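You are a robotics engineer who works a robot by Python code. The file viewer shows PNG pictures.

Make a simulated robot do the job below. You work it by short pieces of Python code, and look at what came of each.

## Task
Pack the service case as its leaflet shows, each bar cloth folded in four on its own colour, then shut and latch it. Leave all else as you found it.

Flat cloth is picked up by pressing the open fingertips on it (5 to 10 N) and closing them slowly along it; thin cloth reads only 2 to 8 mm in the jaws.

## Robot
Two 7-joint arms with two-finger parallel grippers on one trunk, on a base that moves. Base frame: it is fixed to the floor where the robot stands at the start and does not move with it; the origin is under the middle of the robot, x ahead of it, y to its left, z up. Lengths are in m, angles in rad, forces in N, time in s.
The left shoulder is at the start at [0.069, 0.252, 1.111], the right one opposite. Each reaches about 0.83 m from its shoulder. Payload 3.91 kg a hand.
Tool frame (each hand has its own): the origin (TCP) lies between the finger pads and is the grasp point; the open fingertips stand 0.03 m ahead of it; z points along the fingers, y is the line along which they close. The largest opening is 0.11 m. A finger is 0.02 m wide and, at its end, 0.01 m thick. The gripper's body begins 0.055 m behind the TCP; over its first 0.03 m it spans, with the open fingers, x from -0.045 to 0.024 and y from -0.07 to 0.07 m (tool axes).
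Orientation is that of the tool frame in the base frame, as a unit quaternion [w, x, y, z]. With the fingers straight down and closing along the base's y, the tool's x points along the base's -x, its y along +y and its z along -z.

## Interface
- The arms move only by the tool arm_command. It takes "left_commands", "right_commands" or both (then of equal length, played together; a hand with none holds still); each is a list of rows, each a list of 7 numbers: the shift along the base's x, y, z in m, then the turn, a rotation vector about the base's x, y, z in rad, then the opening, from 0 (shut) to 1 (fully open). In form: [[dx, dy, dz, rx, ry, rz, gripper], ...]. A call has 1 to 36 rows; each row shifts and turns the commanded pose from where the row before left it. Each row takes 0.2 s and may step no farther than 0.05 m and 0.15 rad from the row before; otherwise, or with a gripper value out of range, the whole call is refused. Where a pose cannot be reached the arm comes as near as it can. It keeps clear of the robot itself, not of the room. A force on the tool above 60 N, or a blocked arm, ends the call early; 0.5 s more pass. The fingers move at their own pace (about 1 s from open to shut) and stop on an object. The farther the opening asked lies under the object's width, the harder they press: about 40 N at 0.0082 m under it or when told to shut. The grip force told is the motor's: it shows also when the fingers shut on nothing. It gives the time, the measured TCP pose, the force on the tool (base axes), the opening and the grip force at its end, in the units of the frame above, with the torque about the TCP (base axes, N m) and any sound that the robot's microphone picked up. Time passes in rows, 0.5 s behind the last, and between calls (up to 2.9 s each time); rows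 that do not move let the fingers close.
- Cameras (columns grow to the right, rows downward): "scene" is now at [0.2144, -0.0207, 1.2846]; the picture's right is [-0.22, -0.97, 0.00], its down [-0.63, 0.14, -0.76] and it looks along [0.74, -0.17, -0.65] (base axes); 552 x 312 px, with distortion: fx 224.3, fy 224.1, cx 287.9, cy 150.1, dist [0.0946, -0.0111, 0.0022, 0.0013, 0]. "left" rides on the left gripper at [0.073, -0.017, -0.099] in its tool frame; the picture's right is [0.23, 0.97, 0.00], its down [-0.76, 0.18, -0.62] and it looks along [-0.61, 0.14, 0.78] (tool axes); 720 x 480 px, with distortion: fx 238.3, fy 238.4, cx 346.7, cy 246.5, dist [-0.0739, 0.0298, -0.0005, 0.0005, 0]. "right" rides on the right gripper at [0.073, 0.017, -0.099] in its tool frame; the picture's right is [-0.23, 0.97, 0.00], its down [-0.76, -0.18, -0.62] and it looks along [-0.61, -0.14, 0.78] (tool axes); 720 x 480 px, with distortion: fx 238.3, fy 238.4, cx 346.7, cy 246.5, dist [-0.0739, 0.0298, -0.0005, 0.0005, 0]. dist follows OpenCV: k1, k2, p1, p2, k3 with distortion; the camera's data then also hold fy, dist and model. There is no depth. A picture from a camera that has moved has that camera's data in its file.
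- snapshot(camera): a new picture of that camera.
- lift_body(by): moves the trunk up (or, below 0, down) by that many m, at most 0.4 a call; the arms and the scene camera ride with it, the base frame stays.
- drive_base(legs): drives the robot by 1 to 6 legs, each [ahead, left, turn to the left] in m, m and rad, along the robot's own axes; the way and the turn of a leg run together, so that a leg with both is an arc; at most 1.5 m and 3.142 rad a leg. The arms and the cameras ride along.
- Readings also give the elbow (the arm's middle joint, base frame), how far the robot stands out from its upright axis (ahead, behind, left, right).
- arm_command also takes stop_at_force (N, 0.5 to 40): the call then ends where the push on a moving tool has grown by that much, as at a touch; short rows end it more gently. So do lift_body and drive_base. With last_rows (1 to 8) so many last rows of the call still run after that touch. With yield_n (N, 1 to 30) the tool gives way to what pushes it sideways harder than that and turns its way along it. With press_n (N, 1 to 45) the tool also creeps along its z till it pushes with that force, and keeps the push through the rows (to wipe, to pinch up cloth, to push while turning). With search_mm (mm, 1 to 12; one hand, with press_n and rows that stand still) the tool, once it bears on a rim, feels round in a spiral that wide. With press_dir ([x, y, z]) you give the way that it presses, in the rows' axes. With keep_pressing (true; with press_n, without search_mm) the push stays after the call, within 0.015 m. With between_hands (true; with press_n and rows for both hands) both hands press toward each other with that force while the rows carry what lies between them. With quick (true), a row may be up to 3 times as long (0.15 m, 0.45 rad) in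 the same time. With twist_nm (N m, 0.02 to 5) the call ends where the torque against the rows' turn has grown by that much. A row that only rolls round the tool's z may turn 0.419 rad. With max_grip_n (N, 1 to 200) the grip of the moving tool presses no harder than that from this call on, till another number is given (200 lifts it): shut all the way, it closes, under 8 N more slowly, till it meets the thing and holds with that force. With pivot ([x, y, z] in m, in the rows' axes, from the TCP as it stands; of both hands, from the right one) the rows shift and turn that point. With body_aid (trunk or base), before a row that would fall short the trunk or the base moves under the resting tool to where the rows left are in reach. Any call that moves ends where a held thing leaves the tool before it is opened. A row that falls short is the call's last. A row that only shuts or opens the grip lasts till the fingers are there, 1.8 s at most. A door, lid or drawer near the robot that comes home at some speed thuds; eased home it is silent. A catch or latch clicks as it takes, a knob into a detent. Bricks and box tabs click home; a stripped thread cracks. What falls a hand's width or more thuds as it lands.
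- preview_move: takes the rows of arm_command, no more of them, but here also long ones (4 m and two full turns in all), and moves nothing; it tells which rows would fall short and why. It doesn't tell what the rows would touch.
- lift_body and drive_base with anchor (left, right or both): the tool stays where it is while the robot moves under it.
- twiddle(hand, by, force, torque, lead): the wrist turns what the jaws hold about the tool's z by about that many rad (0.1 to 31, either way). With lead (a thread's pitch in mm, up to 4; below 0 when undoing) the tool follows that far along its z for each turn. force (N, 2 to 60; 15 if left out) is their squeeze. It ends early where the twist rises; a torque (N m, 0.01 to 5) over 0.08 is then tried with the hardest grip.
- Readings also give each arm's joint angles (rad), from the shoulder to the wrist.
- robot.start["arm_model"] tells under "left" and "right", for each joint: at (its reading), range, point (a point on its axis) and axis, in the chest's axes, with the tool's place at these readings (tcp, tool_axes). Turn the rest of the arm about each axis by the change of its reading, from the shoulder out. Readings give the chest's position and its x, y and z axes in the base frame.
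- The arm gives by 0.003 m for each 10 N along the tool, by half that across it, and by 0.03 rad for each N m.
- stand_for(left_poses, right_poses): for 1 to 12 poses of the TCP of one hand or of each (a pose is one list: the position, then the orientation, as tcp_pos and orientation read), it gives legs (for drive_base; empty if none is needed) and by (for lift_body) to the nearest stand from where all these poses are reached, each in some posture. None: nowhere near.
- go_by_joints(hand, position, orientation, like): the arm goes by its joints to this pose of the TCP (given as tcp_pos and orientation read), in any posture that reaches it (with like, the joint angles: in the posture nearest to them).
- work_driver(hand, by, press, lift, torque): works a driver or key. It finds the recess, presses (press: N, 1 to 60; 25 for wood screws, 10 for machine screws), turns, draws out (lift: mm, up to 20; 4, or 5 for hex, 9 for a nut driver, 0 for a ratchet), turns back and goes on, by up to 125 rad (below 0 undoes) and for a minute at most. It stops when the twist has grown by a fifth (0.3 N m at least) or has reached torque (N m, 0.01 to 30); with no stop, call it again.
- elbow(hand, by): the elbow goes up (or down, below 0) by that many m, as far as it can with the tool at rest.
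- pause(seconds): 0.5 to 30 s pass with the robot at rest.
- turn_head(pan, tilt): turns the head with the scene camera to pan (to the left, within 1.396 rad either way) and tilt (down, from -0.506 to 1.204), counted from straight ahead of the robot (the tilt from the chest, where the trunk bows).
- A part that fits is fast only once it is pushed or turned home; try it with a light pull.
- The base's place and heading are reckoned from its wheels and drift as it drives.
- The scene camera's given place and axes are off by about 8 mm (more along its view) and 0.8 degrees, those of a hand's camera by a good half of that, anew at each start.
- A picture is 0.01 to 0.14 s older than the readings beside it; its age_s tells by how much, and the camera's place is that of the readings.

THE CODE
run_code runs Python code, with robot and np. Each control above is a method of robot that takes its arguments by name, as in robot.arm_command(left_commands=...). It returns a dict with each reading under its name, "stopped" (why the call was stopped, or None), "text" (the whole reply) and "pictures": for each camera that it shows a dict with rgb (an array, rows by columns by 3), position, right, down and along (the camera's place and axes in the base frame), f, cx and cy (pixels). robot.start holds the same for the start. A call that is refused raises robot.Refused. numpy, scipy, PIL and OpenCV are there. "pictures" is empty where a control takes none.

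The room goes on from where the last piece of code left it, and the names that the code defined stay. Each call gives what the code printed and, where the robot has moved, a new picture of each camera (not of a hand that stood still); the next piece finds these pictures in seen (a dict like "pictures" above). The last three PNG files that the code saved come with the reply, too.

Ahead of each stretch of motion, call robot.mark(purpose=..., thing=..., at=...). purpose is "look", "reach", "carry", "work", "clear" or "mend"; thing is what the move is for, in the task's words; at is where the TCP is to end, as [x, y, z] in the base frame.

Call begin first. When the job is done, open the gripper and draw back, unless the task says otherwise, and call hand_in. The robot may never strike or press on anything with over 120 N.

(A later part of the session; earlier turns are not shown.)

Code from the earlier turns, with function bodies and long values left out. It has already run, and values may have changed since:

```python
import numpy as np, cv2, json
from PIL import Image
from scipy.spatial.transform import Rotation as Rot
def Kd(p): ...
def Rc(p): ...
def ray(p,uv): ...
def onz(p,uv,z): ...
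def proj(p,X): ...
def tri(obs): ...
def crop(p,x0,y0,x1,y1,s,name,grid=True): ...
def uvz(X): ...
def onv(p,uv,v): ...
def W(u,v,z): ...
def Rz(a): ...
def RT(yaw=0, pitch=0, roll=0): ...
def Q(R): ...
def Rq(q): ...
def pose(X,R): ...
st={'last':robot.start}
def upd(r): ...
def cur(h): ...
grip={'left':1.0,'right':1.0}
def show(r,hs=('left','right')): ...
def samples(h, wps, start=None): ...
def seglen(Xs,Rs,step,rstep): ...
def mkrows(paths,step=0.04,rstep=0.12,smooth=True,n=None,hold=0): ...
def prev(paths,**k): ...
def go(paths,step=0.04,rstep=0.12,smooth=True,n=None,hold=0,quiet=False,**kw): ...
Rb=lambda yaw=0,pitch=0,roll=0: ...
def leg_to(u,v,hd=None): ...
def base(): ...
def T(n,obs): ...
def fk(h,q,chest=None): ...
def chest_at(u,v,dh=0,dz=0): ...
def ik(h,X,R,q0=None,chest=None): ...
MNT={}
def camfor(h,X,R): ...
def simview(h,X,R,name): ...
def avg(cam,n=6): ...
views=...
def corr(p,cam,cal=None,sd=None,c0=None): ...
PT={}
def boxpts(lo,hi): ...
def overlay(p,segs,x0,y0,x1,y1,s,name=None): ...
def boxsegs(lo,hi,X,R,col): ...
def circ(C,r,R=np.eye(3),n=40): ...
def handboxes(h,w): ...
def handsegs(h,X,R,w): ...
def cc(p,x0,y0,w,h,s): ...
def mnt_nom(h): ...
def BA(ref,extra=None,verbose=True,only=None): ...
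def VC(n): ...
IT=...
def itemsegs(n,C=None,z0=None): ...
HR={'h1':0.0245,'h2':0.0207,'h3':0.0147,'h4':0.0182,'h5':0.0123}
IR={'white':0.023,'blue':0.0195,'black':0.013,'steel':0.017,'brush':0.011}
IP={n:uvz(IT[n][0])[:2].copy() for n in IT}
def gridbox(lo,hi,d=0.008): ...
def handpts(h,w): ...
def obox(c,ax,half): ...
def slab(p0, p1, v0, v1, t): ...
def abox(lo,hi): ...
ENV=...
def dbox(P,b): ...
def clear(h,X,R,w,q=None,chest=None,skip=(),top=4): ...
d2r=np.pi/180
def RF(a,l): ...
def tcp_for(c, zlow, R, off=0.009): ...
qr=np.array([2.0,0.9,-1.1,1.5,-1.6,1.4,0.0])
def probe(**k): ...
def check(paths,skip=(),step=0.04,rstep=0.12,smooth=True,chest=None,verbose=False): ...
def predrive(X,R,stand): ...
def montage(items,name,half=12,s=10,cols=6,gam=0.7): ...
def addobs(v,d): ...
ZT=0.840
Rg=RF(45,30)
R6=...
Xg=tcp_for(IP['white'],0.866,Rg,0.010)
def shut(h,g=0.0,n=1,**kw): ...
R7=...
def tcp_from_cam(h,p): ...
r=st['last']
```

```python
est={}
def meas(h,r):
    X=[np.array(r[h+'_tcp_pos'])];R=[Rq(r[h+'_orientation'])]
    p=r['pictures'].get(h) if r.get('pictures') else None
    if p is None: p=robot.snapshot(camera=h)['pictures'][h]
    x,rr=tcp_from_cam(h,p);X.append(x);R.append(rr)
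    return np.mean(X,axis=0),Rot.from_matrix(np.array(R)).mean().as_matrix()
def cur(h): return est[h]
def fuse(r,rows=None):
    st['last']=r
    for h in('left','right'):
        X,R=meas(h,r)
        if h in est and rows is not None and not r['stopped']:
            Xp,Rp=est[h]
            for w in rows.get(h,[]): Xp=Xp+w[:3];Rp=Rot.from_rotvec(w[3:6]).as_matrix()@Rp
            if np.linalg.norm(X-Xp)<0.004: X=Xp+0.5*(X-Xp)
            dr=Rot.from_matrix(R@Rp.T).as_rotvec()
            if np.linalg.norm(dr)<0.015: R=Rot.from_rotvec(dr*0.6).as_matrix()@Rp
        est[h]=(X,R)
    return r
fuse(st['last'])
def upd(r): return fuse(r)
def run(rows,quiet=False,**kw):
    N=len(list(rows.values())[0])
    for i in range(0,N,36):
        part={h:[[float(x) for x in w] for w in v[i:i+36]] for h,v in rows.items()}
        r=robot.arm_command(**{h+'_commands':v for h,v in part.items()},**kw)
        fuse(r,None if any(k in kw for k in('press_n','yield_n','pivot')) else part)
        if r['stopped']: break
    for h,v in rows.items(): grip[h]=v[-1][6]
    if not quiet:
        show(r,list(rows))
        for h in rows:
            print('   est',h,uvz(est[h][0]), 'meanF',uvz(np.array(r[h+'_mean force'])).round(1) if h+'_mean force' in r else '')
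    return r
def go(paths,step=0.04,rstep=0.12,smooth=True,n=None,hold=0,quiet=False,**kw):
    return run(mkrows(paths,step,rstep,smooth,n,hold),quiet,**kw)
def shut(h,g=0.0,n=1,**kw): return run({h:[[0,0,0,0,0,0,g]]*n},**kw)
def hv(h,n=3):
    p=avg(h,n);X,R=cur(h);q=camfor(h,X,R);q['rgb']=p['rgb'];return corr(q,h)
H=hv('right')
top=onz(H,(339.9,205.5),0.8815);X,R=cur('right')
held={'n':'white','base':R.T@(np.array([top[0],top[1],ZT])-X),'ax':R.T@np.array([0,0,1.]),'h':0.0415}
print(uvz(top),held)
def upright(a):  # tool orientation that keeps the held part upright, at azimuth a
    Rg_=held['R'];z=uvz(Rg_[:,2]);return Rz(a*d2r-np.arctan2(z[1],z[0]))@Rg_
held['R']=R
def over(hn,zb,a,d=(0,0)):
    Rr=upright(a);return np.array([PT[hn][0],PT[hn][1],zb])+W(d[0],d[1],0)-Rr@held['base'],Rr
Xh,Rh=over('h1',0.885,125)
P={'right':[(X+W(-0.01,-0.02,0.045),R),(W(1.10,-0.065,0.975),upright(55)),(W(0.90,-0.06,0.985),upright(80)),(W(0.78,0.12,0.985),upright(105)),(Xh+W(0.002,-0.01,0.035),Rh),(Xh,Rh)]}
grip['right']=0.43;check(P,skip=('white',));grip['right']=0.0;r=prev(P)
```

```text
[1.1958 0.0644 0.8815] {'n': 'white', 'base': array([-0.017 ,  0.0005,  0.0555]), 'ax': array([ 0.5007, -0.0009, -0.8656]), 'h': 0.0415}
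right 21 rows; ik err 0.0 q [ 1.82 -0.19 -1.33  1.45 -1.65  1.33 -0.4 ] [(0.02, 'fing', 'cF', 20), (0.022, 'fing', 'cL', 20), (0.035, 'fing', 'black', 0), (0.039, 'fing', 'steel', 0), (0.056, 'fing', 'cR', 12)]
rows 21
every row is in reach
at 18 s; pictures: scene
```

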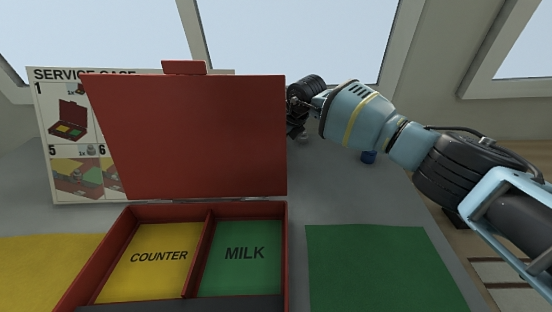

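```python
robot.mark(purpose='carry',thing='white tub',at=over('h1',0.847,125)[0].tolist())
r=go(P,step=0.042,hold=1)
H=hv('right');HL=hv('left')
def holesegs(): return [(circ(PT[h],HR[h]),(0,255,255)) for h in HR]
def heldsegs(rad,hs=None):
    X,R=cur('right');b=X+R@held['base'];ax=R@held['ax']
    return [(circ(b+ax*z,r_),(255,255,0)) for r_,z in (hs or [(rad,0),(rad,held['h'])])]
overlay(H,holesegs()+heldsegs(0.024),200,100,500,320,5,'a.png')
overlay(HL,holesegs()+heldsegs(0.024),200,130,400,300,6,'b.png');
```

```text
t 19.8 stopped: stopped in row 8 (right hand): the held thing left the tool; the commanded pose is now the measured one
right uvz [ 1.0524 -0.0642  0.9786] z-ax [ 0.2499  0.4352 -0.865 ] y-ax [ 0.8757 -0.4827  0.0101] F [-0.   0.3 -0.4] T [-0.    0.04  0.  ] w 0.0226 gf 0.1
   q [1.761, 0.843, -1.047, 1.791, -1.73, 1.363, -0.002] elbow [ 0.8367 -0.3875  1.0514]
  > right joints allow a turn about the tool's z of: [2.967, -2.967]
  > stopped in row 8 (right hand): the held thing left the tool; the commanded pose is now the measured one
   est right [ 1.0516 -0.0644  0.9796] meanF
at 20 s; pictures: scene, right, a.png, b.png
```

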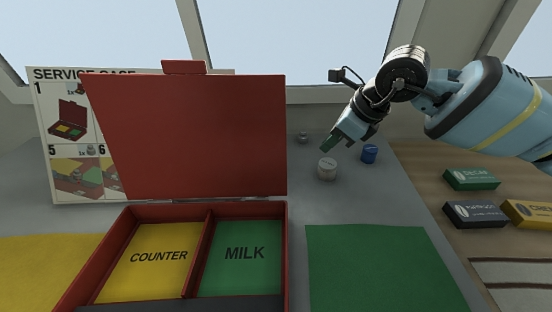

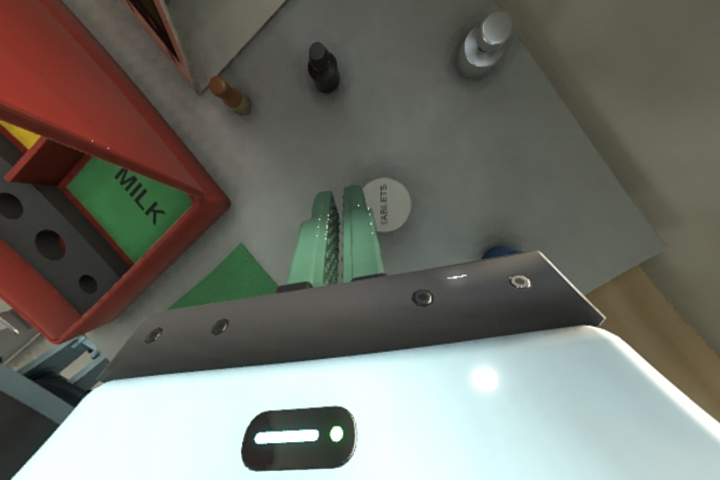

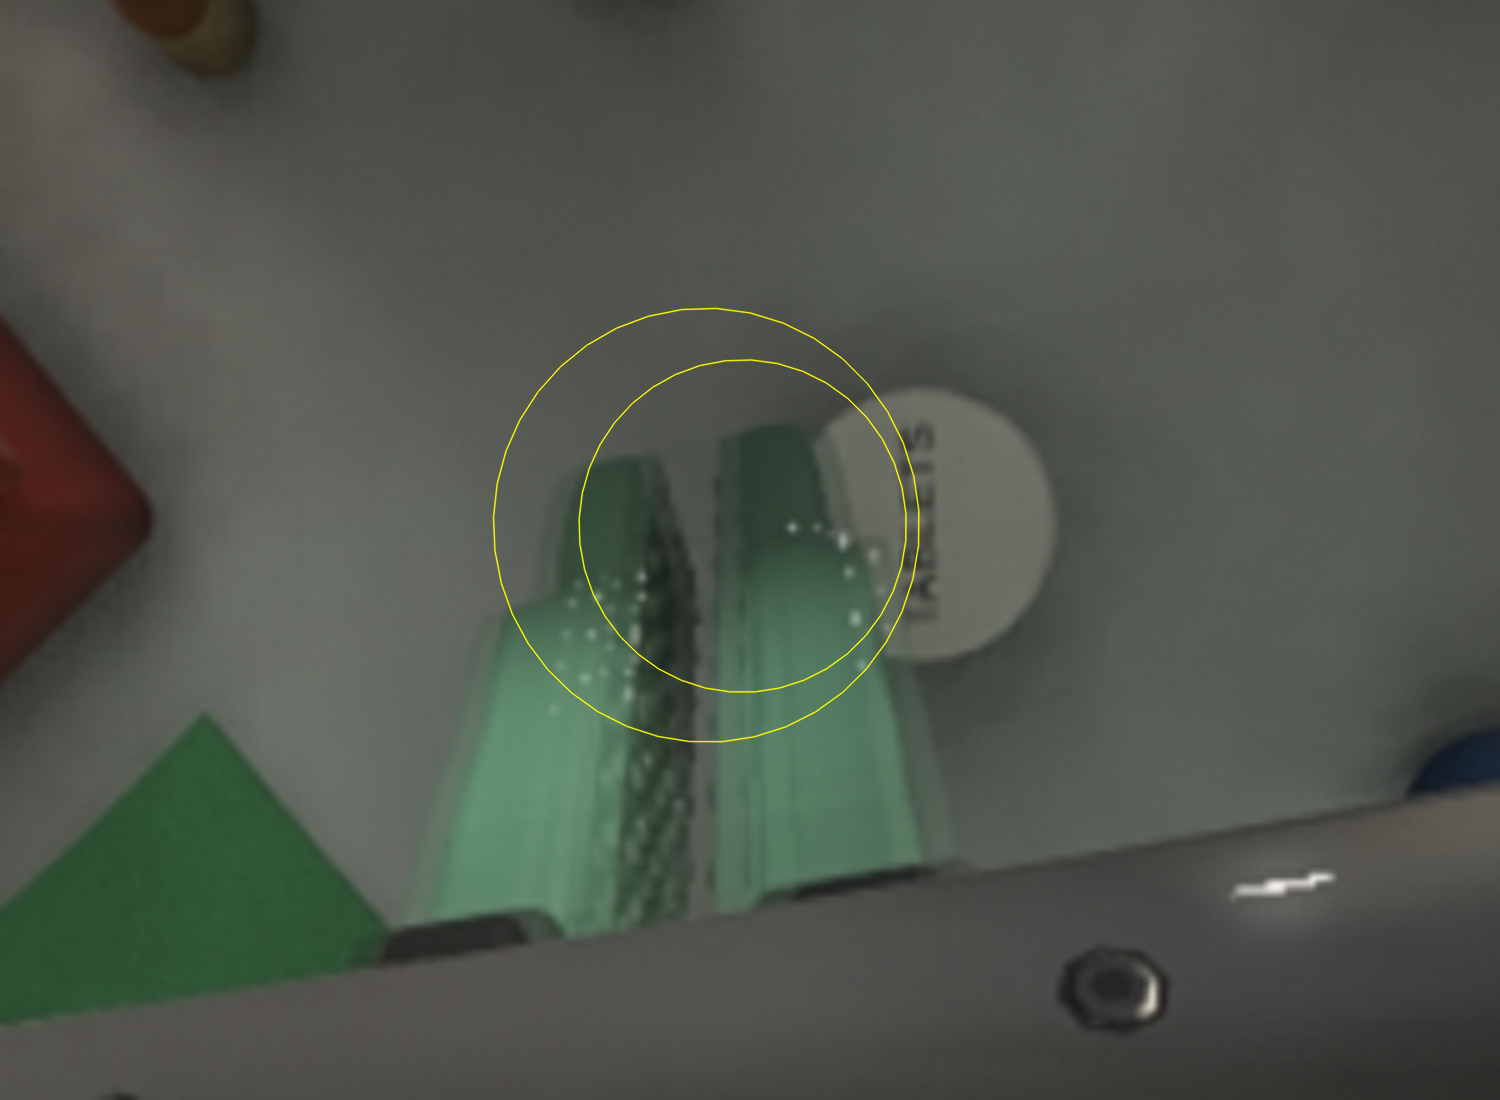

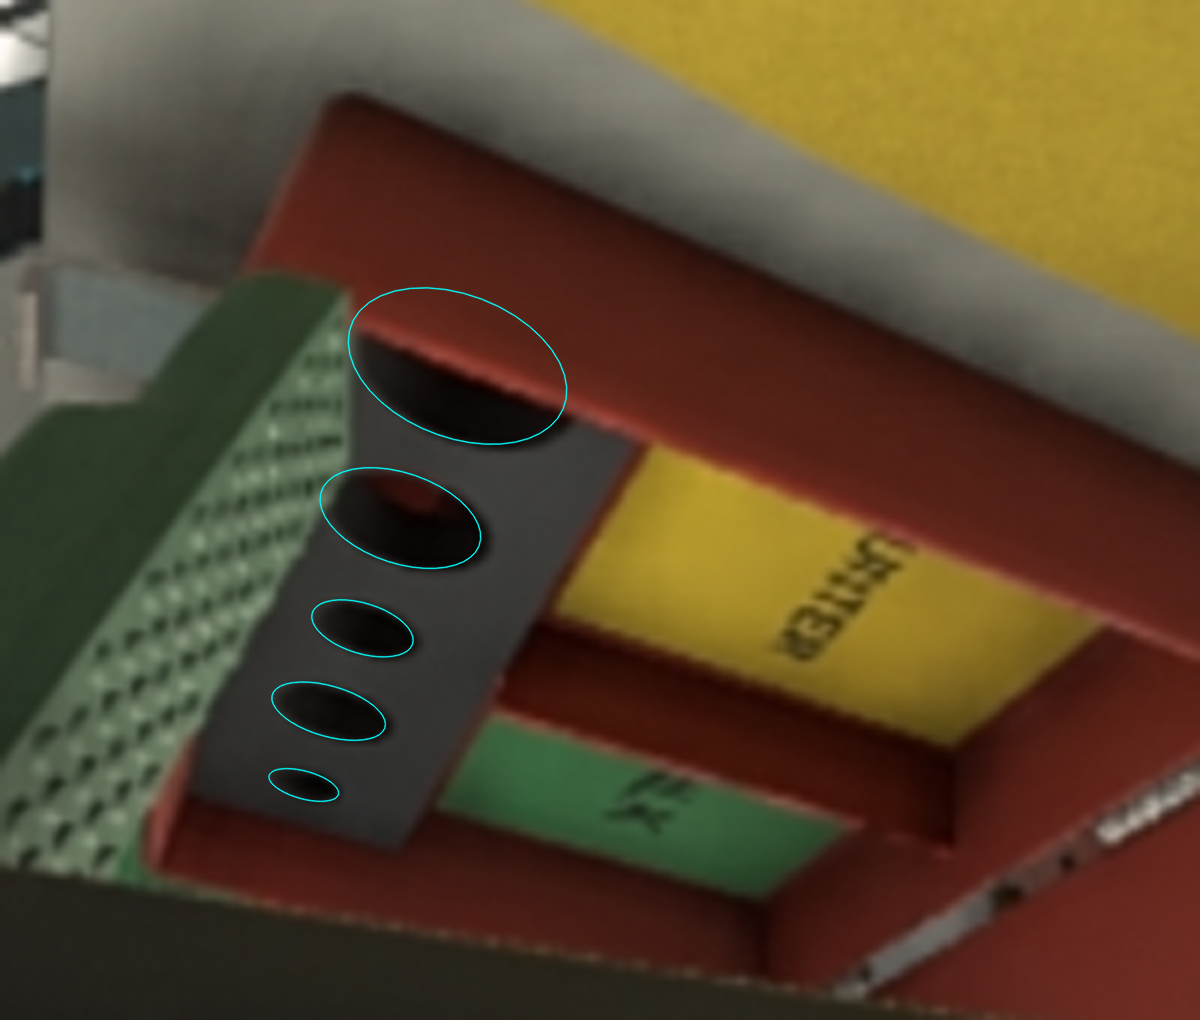

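```python
r=fuse(robot.pause(seconds=0.5));show(r,['right'])
H=hv('right');Sx=corr(avg('scene'),'scene')
top=onz(H,(383.5,204.1),0.8815);print(uvz(top))
sg=[(circ([top[0],top[1],z],0.0235),(255,255,0)) for z in(0.84,0.8815)]
sg2=sum([itemsegs(n) for n in('black','steel','brush')],[])
overlay(H,sg+sg2,180,0,540,260,4,'a.png');overlay(Sx,sg,300,130,390,190,12,'b.png');
crop(H,195,30,355,130,9,'c.png')
```

```text
t 20.9 stopped: None
right uvz [ 1.0504 -0.0642  0.9787] z-ax [ 0.2499  0.4352 -0.865 ] y-ax [ 0.8757 -0.4827  0.0101] F [-1.2  0.3  0.3] T [-0.   -0.02  0.  ] w 0.0 gf 31.3
   q [1.761, 0.841, -1.047, 1.791, -1.731, 1.363, 0.0] elbow [ 0.8367 -0.3875  1.0514]
[ 1.0794 -0.0714  0.8815]
at 21 s; pictures: scene, right, a.png, b.png, c.png
```

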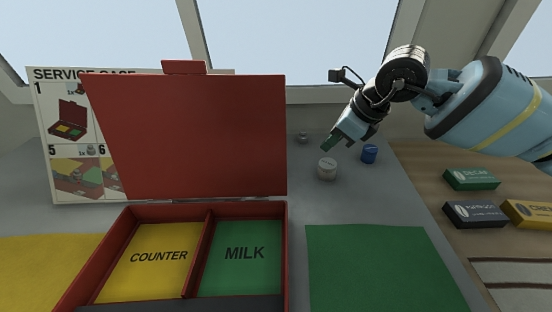

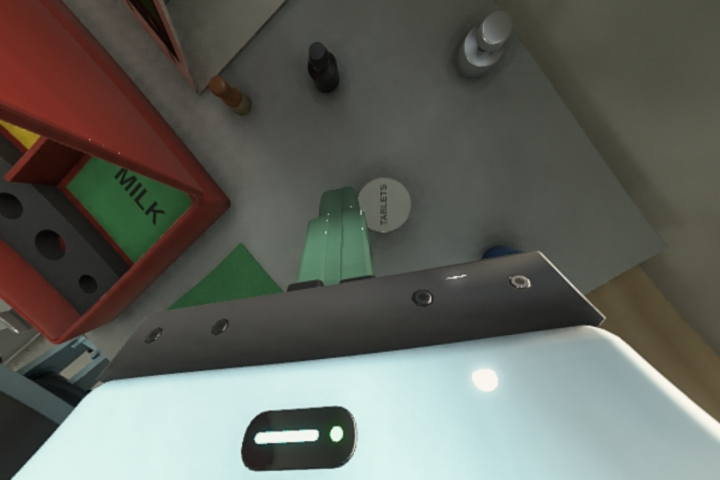

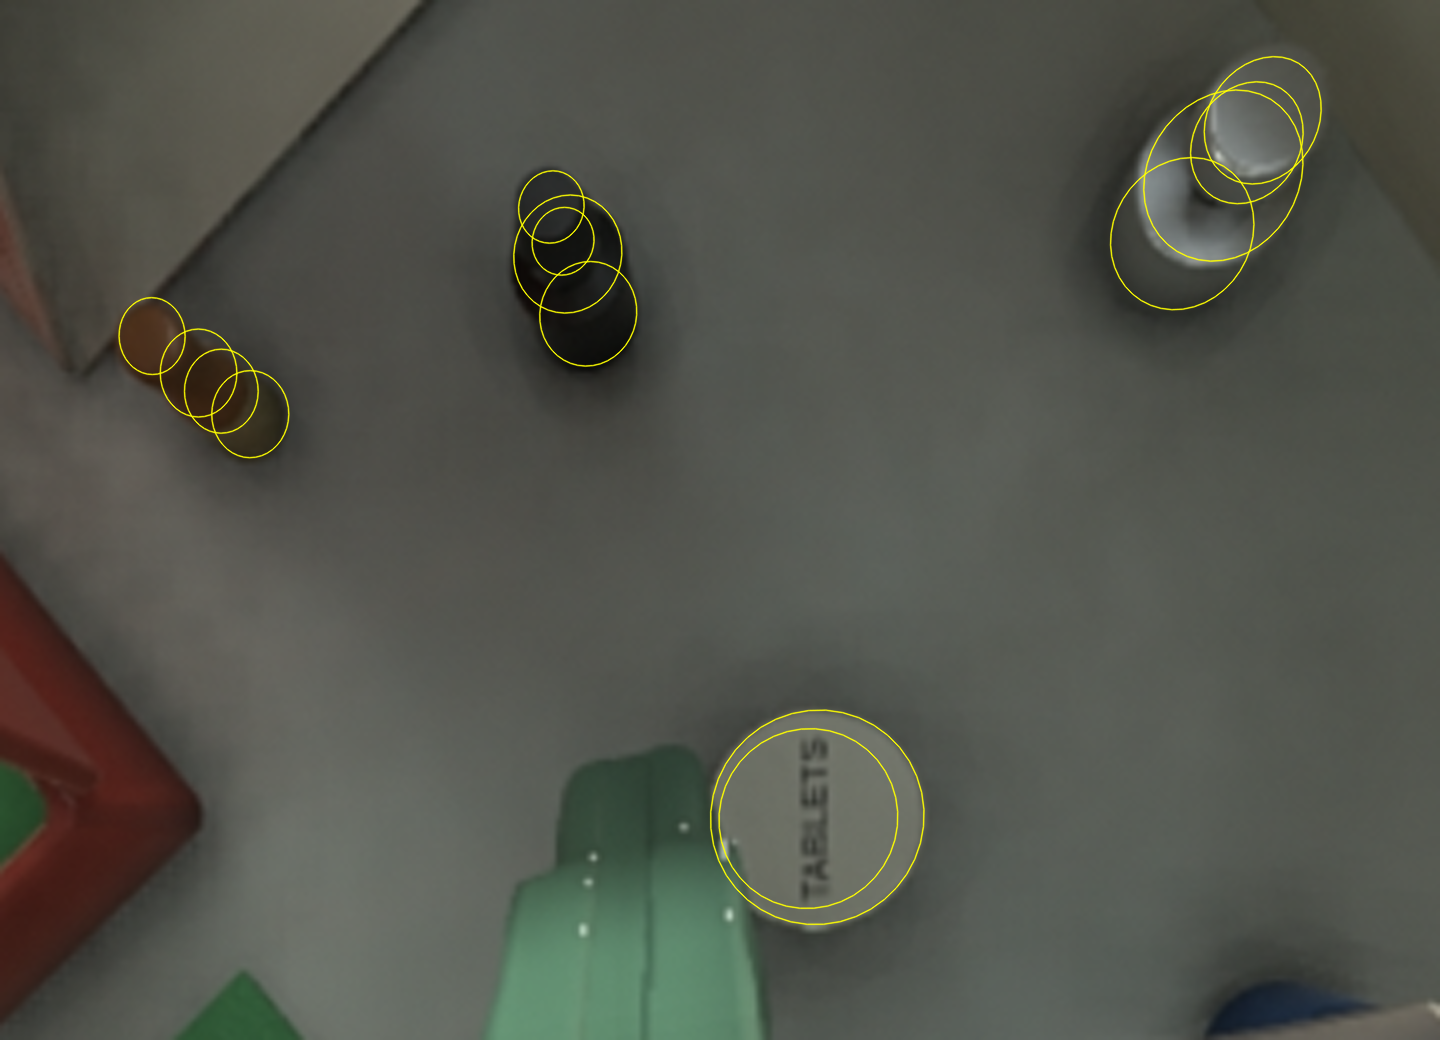

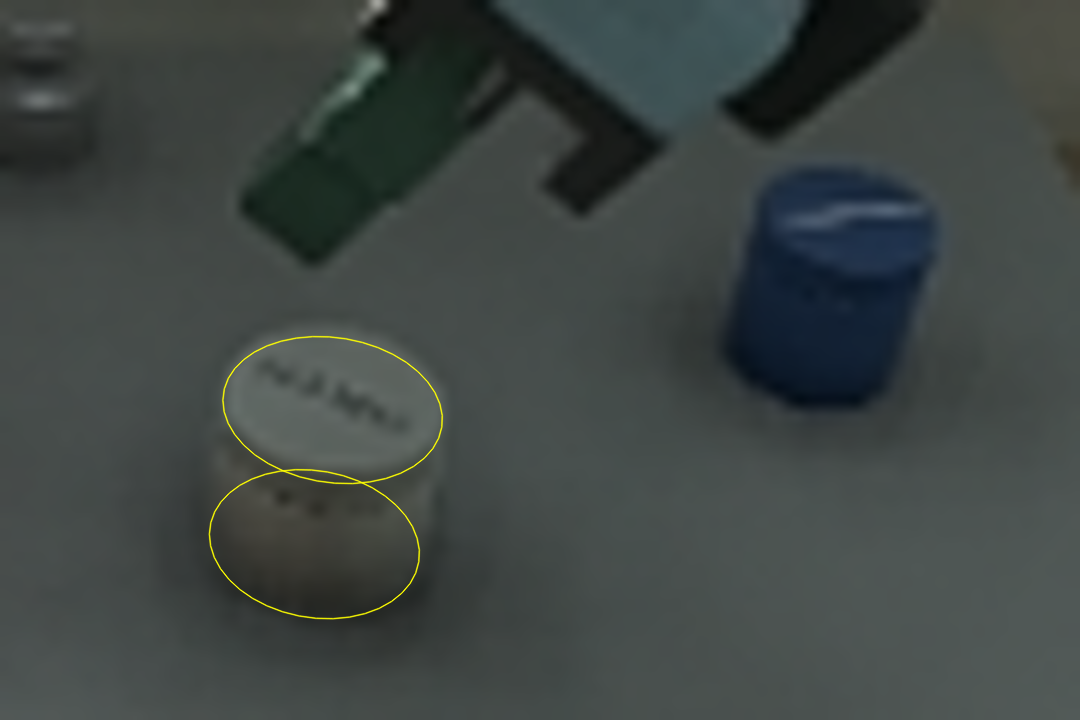

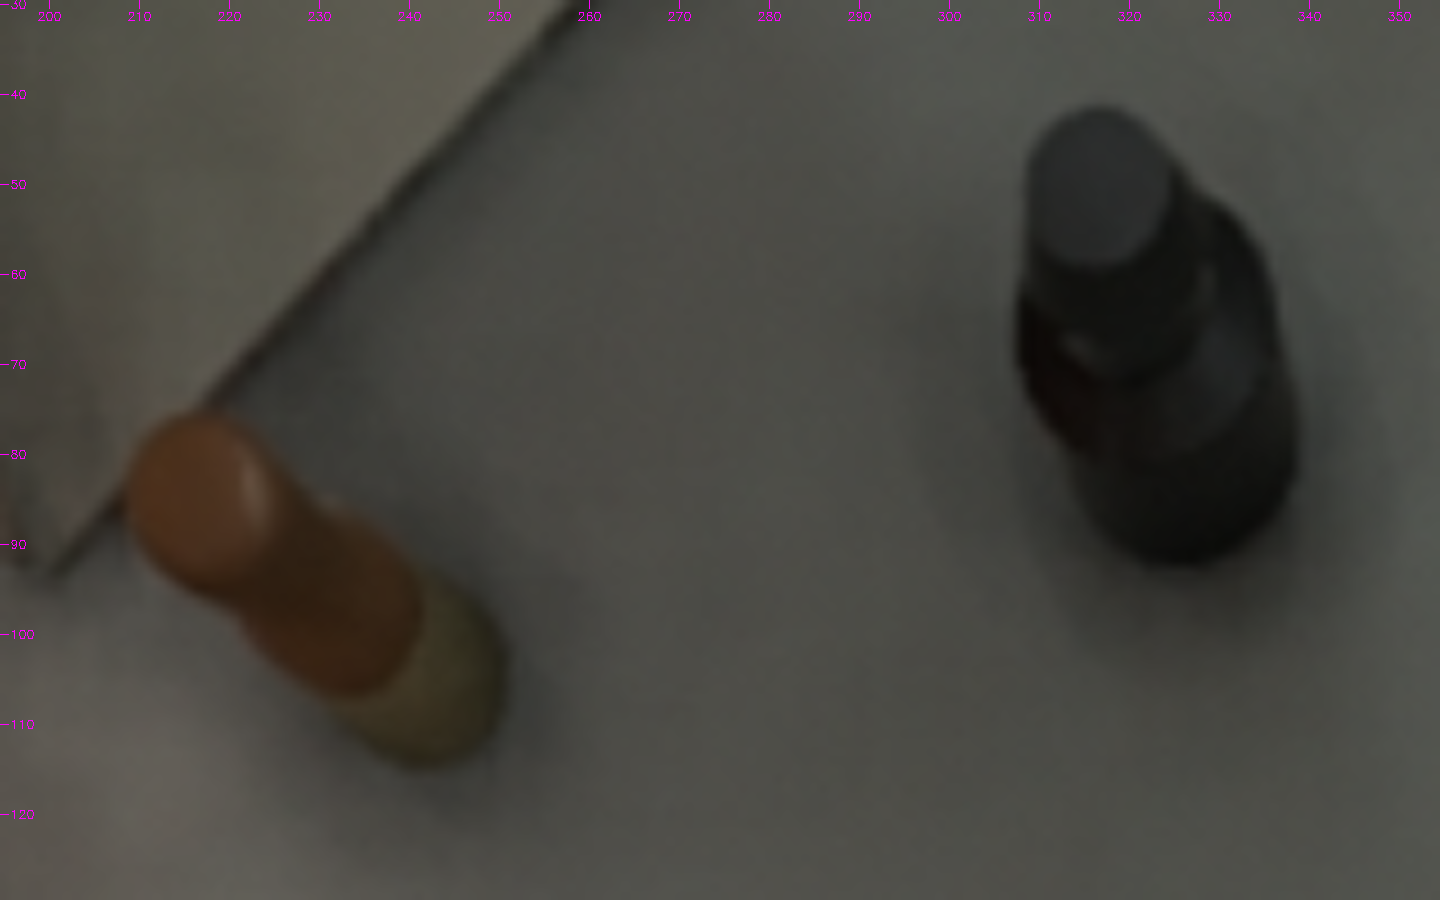

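```python
top=onz(H,(383.5,204.1),0.883);IP['white']=uvz(top)[:2]
for a in(115,125,135):
    R=RF(a,15);X=tcp_for(uvz(PT['h1']),0.867,R,0.015);q,e1,e2=ik('right',X,R,qr);print(a,q.round(2),clear('right',X,R,0.051,q,skip=('white',)))
Rg=RF(55,15);Xg=tcp_for(IP['white'],0.853,Rg,0.015)
P={'right':[(Xg-0.065*Rg[:,2],Rg,0.66),(Xg,Rg,0.62)]}
check(P,step=0.03,rstep=0.08)
print(mkrows(P,0.03,0.08)['right'])
```

```text
115 [ 1.9  -0.31 -1.49  1.35 -1.72  1.41 -0.17] [(-0.001, 'fing', 'cF'), (0.001, 'fing', 'foam'), (0.007, 'fing', 'cL'), (0.026, 'fing', 'table')]
125 [ 1.89 -0.32 -1.48  1.3  -1.68  1.42 -0.38] [(0.001, 'fing', 'cF'), (0.001, 'fing', 'foam'), (0.003, 'fing', 'cL'), (0.026, 'fing', 'table')]
135 [ 1.89 -0.34 -1.47  1.25 -1.65  1.45 -0.59] [(-0.002, 'fing', 'cL'), (0.001, 'fing', 'foam'), (0.005, 'fing', 'cF'), (0.026, 'fing', 'table')]
right 6 rows; ik err 0.0 q [ 1.74  0.71 -1.19  1.55 -1.83  1.45  0.02] [(0.012, 'fing', 'table', 5), (0.012, 'fing', 'white', 4), (0.083, 'body', 'lid', 0)]
[[0.0006805731786668767, -0.01268814626755882, -0.002893844545586277, -0.042879717198184945, 0.05652171406215481, -0.028481242970921576, 0.17681505621070298], [0.001961371287810376, -0.00858530198988644, -0.007731976107770877, -0.04287971719818499, 0.056521714062154865, -0.028481242970921458, 0.35363011242140596], [0.003059686381305826, -0.0050439385604159614, -0.011145771376474767, -0.04287971719818495, 0.056521714062154636, -0.028481242970921253, 0.530445168632109], [0.004017451446929221, -0.0019350326316272537, -0.013747561868842184, -0.0314185604425775, 0.041414239776167705, -0.02086859970707812, 0.6552844735380425], [0.005526042563387845, 0.0028687065238898746, -0.02506594944347995, 0.0, 0.0, 0.0, 0.6376422367690213], [0.006883072879034335, 0.007206109200411648, -0.033481776037288635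, 0.0, 0.0, 0.0, 0.62]]
at 21 s; pictures: none, as the robot has not moved
```

```python
L1c=VC('L1');S1c=VC('S1')
print('foam FL',uvz(onz(L1c,(465.5,66),0.8648)),'foam front',uvz(onz(L1c,(300,11.5),0.8648)),uvz(onz(L1c,(400,43),0.8648)))
T('rim inner FL',[(L1c,(480.5,64)),(S1c,(113.3,260.3))]);T('rim inner FR',[(S1c,(299,219.3)),(VC('R1'),(471,183.5))])
def rect(u0,u1,v0,v1,z):
    c=np.array([0.7542,0.2056]);ang=-0.0165;Z=Rz(ang)[:2,:2]
    Ps=[c+Z@np.array(p) for p in((u0,v0),(u0,v1),(u1,v1),(u1,v0),(u0,v0))]
    return np.concatenate([np.linspace(W(*Ps[i],z),W(*Ps[i+1],z),20) for i in range(4)])
sg=[(rect(-0.039,0.040,-0.158,0.159,0.8648),(0,255,255)),(rect(-0.039,0.197,-0.158,0.159,0.897),(255,255,0)),(rect(-0.045,0.203,-0.164,0.165,0.897),(255,255,0))]
overlay(L1c,sg,60,0,520,290,3,'a.png');overlay(S1c,sg,90,130,330,300,6,'b.png');
```

```text
foam FL [0.7182 0.3665 0.8648] foam front [0.7161 0.2069 0.8648] [0.7167 0.299  0.8648]
rim inner FL [0.7166 0.3655 0.897 ] [0.1, 0.1]
rim inner FR [0.6951 0.0557 0.9221] [0.0, 0.0]
at 21 s; pictures: a.png, b.png
```

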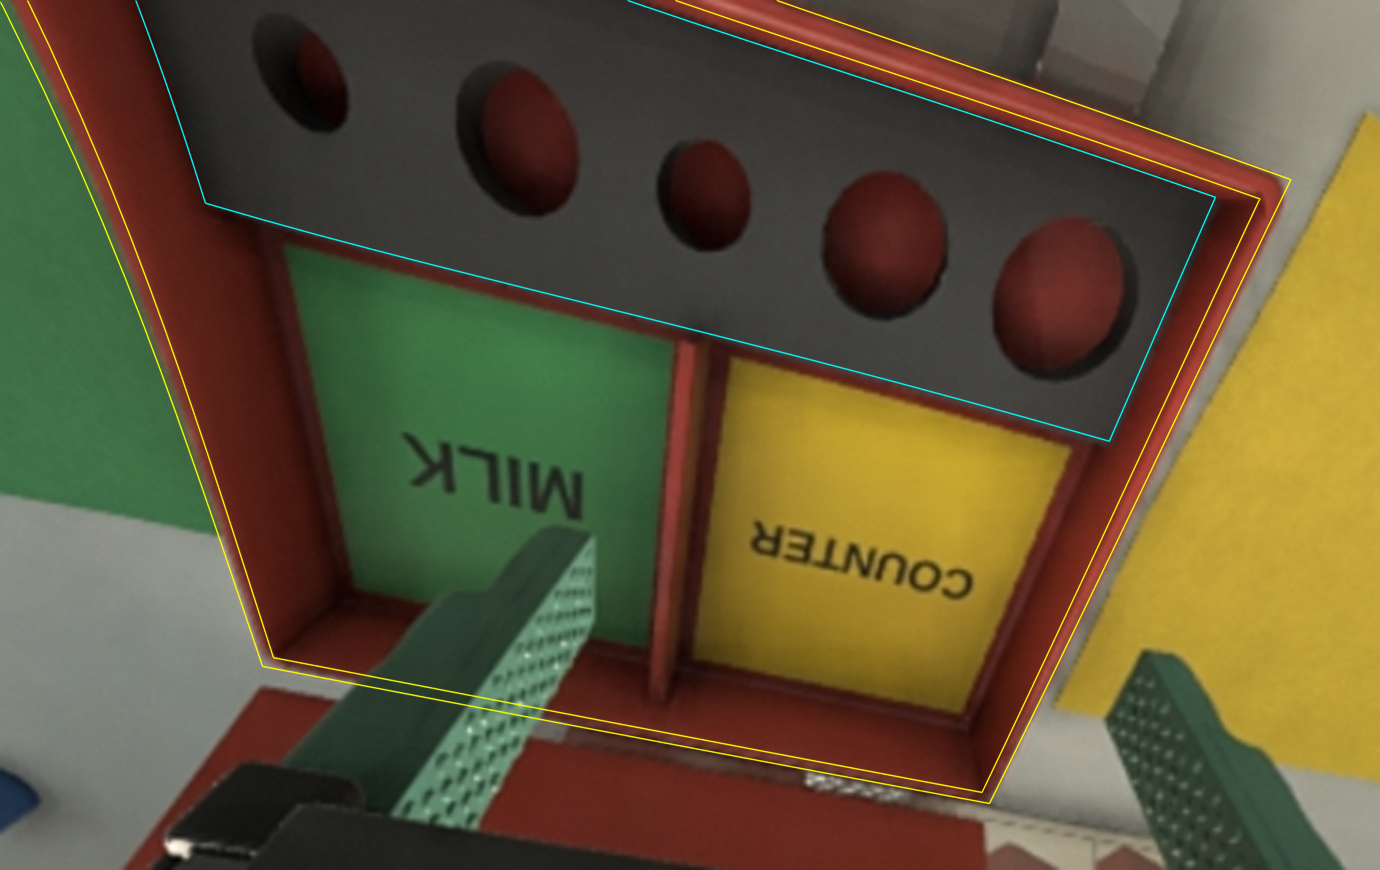

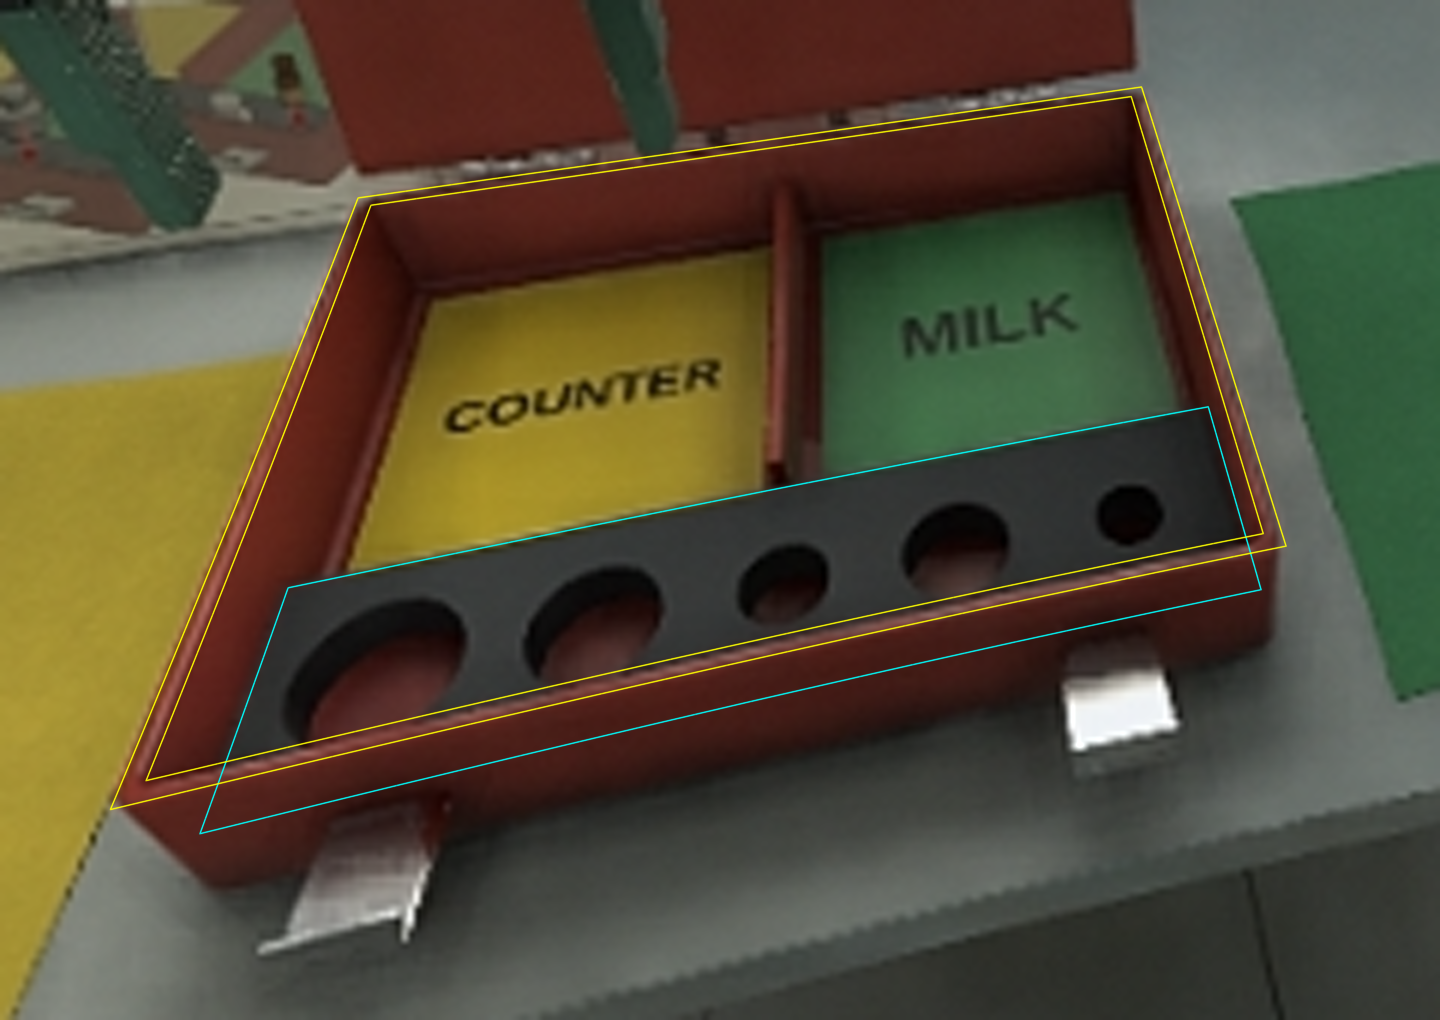

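```python
Zc=Rz(-0.0165)
def cbox(u0,u1,v0,v1,z0,z1):
    c=np.array([0.7542,0.2056,0])+Zc@np.array([(u0+u1)/2,(v0+v1)/2,(z0+z1)/2]);return obox(c,Zc.T,[(u1-u0)/2,(v1-v0)/2,(z1-z0)/2])
ENV.update(cF=cbox(-.046,-.0395,-.164,.165,.84,.897),cB=cbox(.197,.203,-.164,.165,.84,.897),cL=cbox(-.046,.203,.1595,.166,.84,.897),cR=cbox(-.046,.203,-.164,-.1575,.84,.897),foam=cbox(-.04,.04,-.158,.159,.84,.865),div=cbox(.04,.197,-.003,.003,.84,.878))
for a in(125,130,135):
    R=RF(a,22);X=tcp_for(uvz(PT['h1']),0.867,R,0.015);q,e1,e2=ik('right',X,R,qr);print(a,q.round(2),clear('right',X,R,0.051,q,skip=('white',)))
Rg=RF(55,22);Xg=tcp_for(IP['white'],0.853,Rg,0.015)
P={'right':[(Xg-0.065*Rg[:,2],Rg,0.66),(Xg,Rg,0.62)]}
rows=mkrows(P,0.015,0.05)
for i,w in enumerate(rows['right']): w[6]=0.64
print(len(rows['right']))
robot.mark(purpose='mend',thing='white tub',at=Xg.tolist())
r=run(rows);print(uvz(Xg))
H=hv('right')
overlay(H,[(circ(W(*IP['white'],z),0.024),(255,255,0)) for z in(0.84,0.883)],240,120,460,290,5,'a.png');
```

```text
125 [ 1.85 -0.25 -1.45  1.37 -1.68  1.34 -0.4 ] [(0.001, 'fing', 'cF'), (0.002, 'fing', 'foam'), (0.004, 'fing', 'cL'), (0.026, 'fing', 'table')]
130 [ 1.84 -0.27 -1.44  1.33 -1.65  1.36 -0.51] [(0.002, 'fing', 'cL'), (0.002, 'fing', 'foam'), (0.003, 'fing', 'cF'), (0.026, 'fing', 'table')]
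135 [ 1.84 -0.28 -1.43  1.3  -1.62  1.38 -0.62] [(0.001, 'fing', 'cL'), (0.002, 'fing', 'foam'), (0.005, 'fing', 'cF'), (0.026, 'fing', 'table')]
8
t 22.9 stopped: None
right uvz [ 1.0748 -0.0774  0.885 ] z-ax [ 0.2151  0.3088 -0.9265] y-ax [ 0.8182 -0.575  -0.0017] F [ 0.1  0.3 -0.4] T [-0.01 -0.01  0.01] w 0.0704 gf 0.0
   q [1.67, 0.777, -1.138, 1.637, -1.854, 1.337, 0.017] elbow [ 0.8395 -0.3745  1.0233]
  > right joints allow a turn about the tool's z of: [3.491, -2.967]
   est right [ 1.0751 -0.0773  0.8847] meanF 
[ 1.0755 -0.0769  0.8846]
at 23 s; pictures: scene, right, a.png
```

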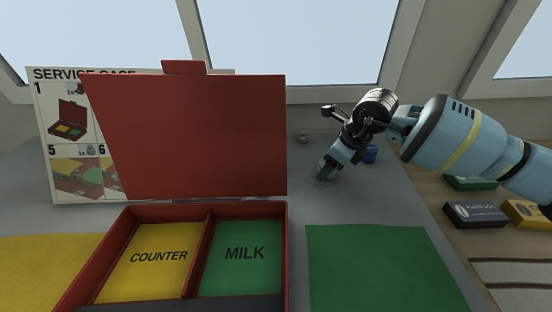

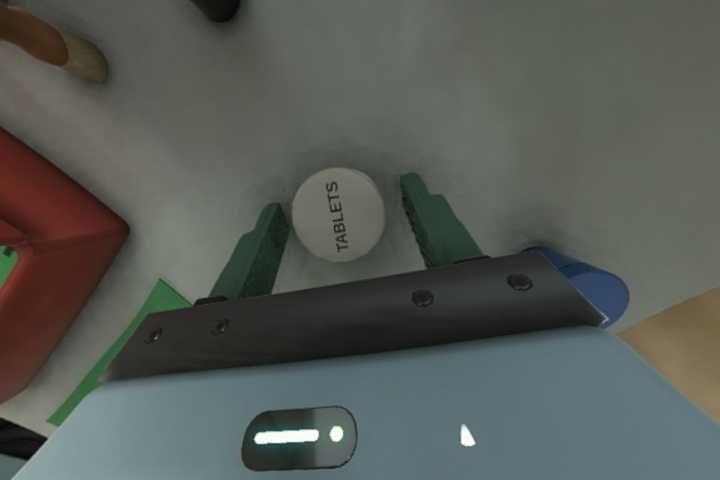

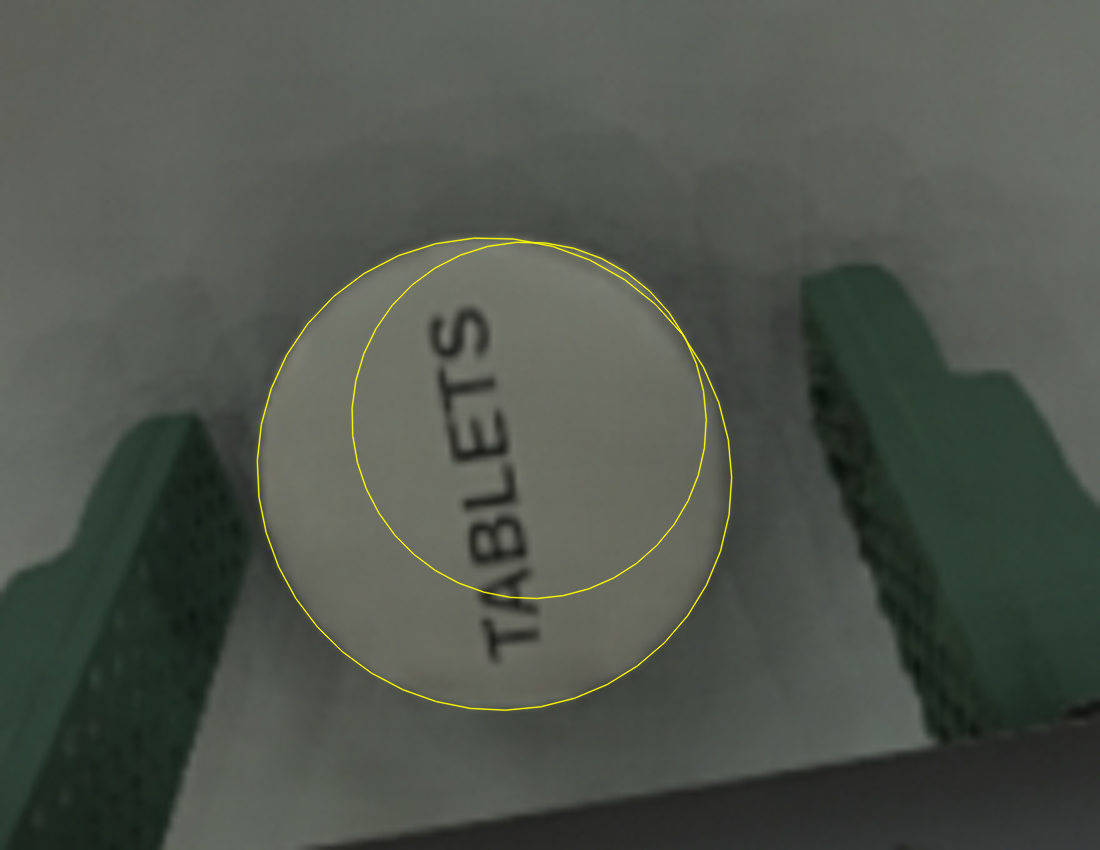

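```python
from scipy.ndimage import map_coordinates, gaussian_filter
from scipy.optimize import minimize
def fitcirc(p,C,r,arcs=None,free_r=False,sign=0,span=0.003):
    im=gaussian_filter(p['rgb'].astype(float),(0.7,0.7,0));t=np.linspace(0,2*np.pi,90,endpoint=False)
    D=np.c_[np.cos(t),np.sin(t),0*t]
    def sc(x):
        c=np.array([C[0]+x[0],C[1]+x[1],C[2]]);rr=r+(x[2] if len(x)>2 else 0)
        a=proj(p,c+D*(rr-0.0005));b=proj(p,c+D*(rr+0.0005))
        A=np.array([map_coordinates(im[...,k],a.T[::-1],order=1,mode='nearest') for k in range(3)]);B=np.array([map_coordinates(im[...,k],b.T[::-1],order=1,mode='nearest') for k in range(3)])
        g=np.linalg.norm(A-B,axis=0) if sign==0 else np.maximum(sign*(A-B).sum(0),0)
        return -np.mean(np.sqrt(g+0.5))
    g=np.arange(-span,span+1e-6,0.0005);best=min((sc([a,b]),a,b) for a in g for b in g)
    x0=np.array(list(best[1:])+([0] if free_r else []))
    s=minimize(sc,x0,method='Nelder-Mead',options=dict(initial_simplex=np.vstack([x0,x0+np.eye(len(x0))*0.0004]),xatol=2e-5,fatol=1e-4))
    return np.array([C[0]+s.x[0],C[1]+s.x[1],C[2]]),r+(s.x[2] if free_r else 0),-s.fun
robot.mark(purpose='mend',thing='white tub',at=(Xg+[0,0,0.03]).tolist())
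r=shut('right',0.0,max_grip_n=30)
H=hv('right');c,rr,s=fitcirc(H,W(*IP['white'],0.883),0.0237,free_r=True);print(uvz(c),rr,s)
X,R=cur('right');held=dict(n='white',base=R.T@(np.array([c[0],c[1],ZT])-X),ax=R.T@np.array([0,0,1.]),h=0.043,R=R)
Ha=H
r=go({'right':[(X+W(-0.008,0,0.03),R)]},step=0.02,hold=2)
H=hv('right');X,R=cur('right');c0=X+R@(held['base']+held['ax']*held['h']);c,rr,s=fitcirc(H,c0,0.0237,free_r=True);print(uvz(c-c0),rr,s)
Image.fromarray(np.hstack([overlay(Ha,[],270,140,430,290,5),overlay(H,heldsegs(0.0237),270,140,430,290,5)])).save('a.png')
```

```text
t 24.2 stopped: None
right uvz [ 1.0749 -0.0775  0.8855] z-ax [ 0.2151  0.3088 -0.9265] y-ax [ 0.8182 -0.575  -0.0017] F [-0.1  0.9 -0.2] T [ 0.01 -0.01  0.01] w 0.0471 gf 27.7
   q [1.67, 0.777, -1.138, 1.635, -1.854, 1.339, 0.017] elbow [ 0.836  -0.3729  1.0232]
  > right joints allow a turn about the tool's z of: [3.491, -2.967]
   est right [ 1.075  -0.0776  0.885 ] meanF [ 0.1 -0.   0. ]
[ 1.0792 -0.0711  0.883 ] 0.023673511376953553 5.381095970049544
t 25.1 stopped: None
right uvz [ 1.0685 -0.0761  0.9162] z-ax [ 0.2151  0.3088 -0.9265] y-ax [ 0.8182 -0.575  -0.0017] F [-0.2  0.3 -1.1] T [-0.02  0.03  0.01] w 0.0471 gf 27.4
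   q [1.712, 0.789, -1.115, 1.677, -1.824, 1.398, 0.047] elbow [ 0.8402 -0.374   1.0325]
  > right joints allow a turn about the tool's z of: [2.967, -2.967]
   est right [ 1.0675 -0.0772  0.9151] meanF [ 0.   0.3 -0.3]
[-0.     -0.0003  0.    ] 0.023910288800097868 4.857278416177345
at 25 s; pictures: scene, right, a.png
```

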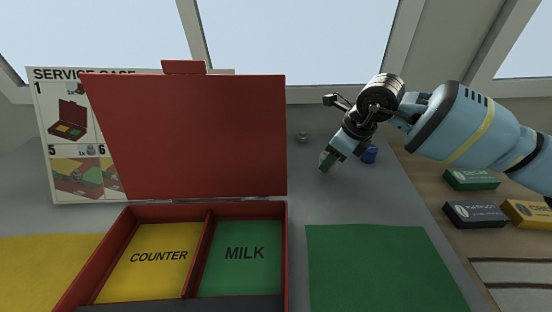

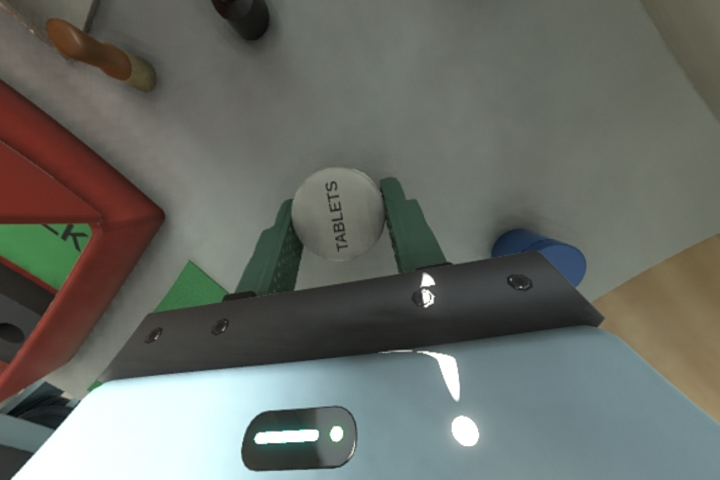

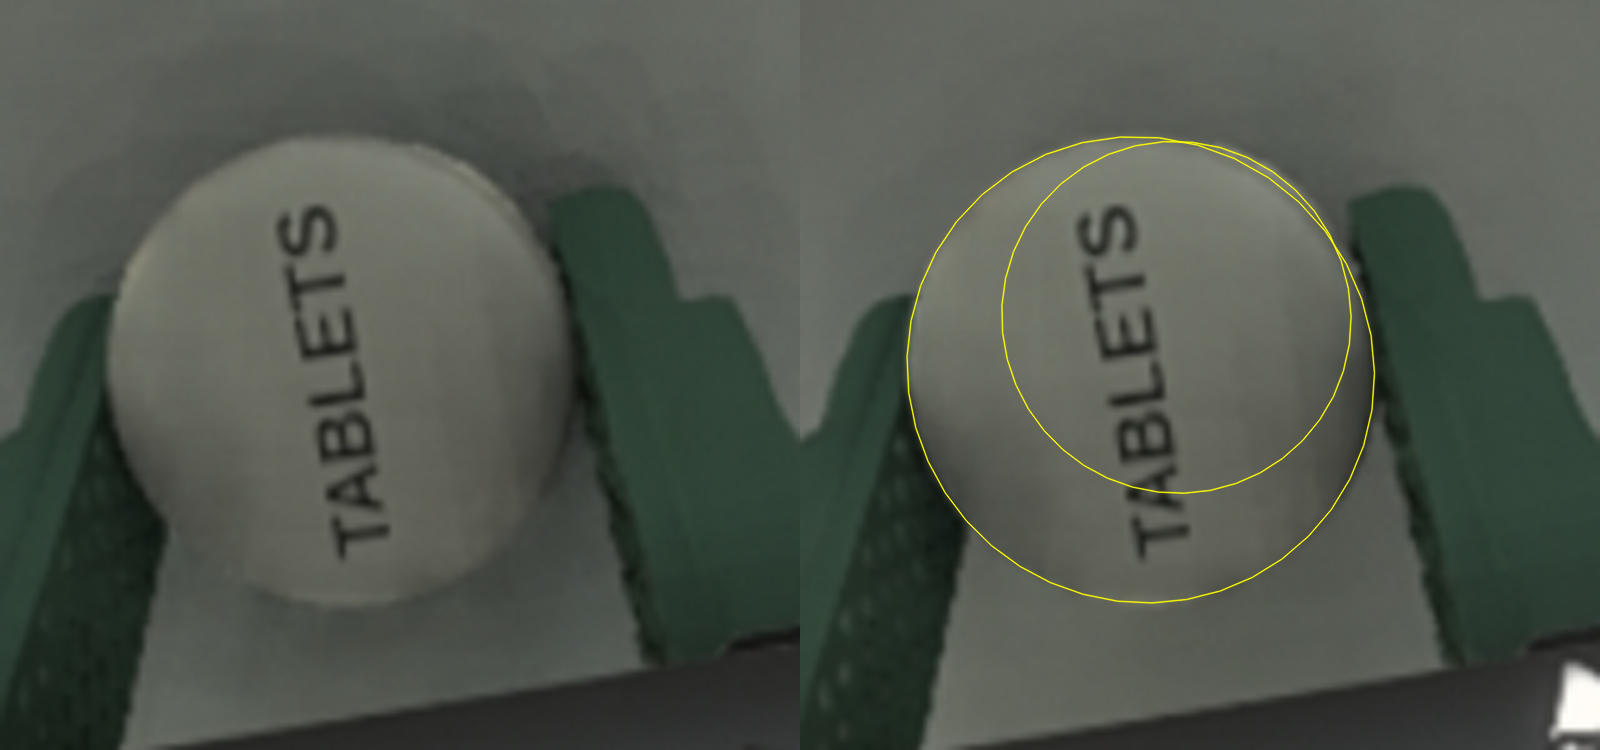

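```python
def chk(P,w,**k):
    g={h:grip[h] for h in P}
    for h in P: grip[h]=w/0.11
    check(P,**k);grip.update(g)
X,R=cur('right')
Xh,Rh=over('h1',0.888,128)
P={'right':[(W(0.98,-0.075,0.955),upright(68)),(W(0.86,-0.03,0.968),upright(85)),(W(0.775,0.14,0.968),upright(108)),(Xh+W(0.002,-0.012,0.022),Rh),(Xh,Rh)]}
chk(P,0.047,skip=('white',));r=prev(P)
if 'every row' in r['text']:
    robot.mark(purpose='carry',thing='white tub',at=over('h1',0.85,128)[0].tolist())
    r=go(P,step=0.033,hold=1)
    H=hv('right');HL=hv('left')
    overlay(H,holesegs()+heldsegs(0.0237),200,100,500,320,5,'a.png')
    overlay(HL,holesegs()+heldsegs(0.0237),200,130,400,300,6,'b.png');
```

```text
right 16 rows; ik err 0.0 q [ 1.85 -0.27 -1.35  1.36 -1.68  1.45 -0.45] [(0.013, 'fing', 'cF', 15), (0.013, 'fing', 'cL', 15), (0.04, 'fing', 'cR', 7), (0.058, 'fing', 'div', 11), (0.06, 'cam', 'lid', 1)]
rows 16
every row is in reach
t 29.6 stopped: None
right uvz [0.7611 0.3248 0.9323] z-ax [-0.2334  0.2964 -0.9261] y-ax [ 0.7873  0.6166 -0.0011] F [ 0.5  0.4 -0.2] T [ 0.02  0.02 -0.02] w 0.0471 gf 26.8
   q [1.852, -0.278, -1.351, 1.34, -1.674, 1.443, -0.463] elbow [ 0.8352 -0.0323  1.0513]
  > right joints allow a turn about the tool's z of: [3.491, -2.443]
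   est right [0.7615 0.324  0.9327] meanF
at 30 s; pictures: scene, right, a.png, b.png
```

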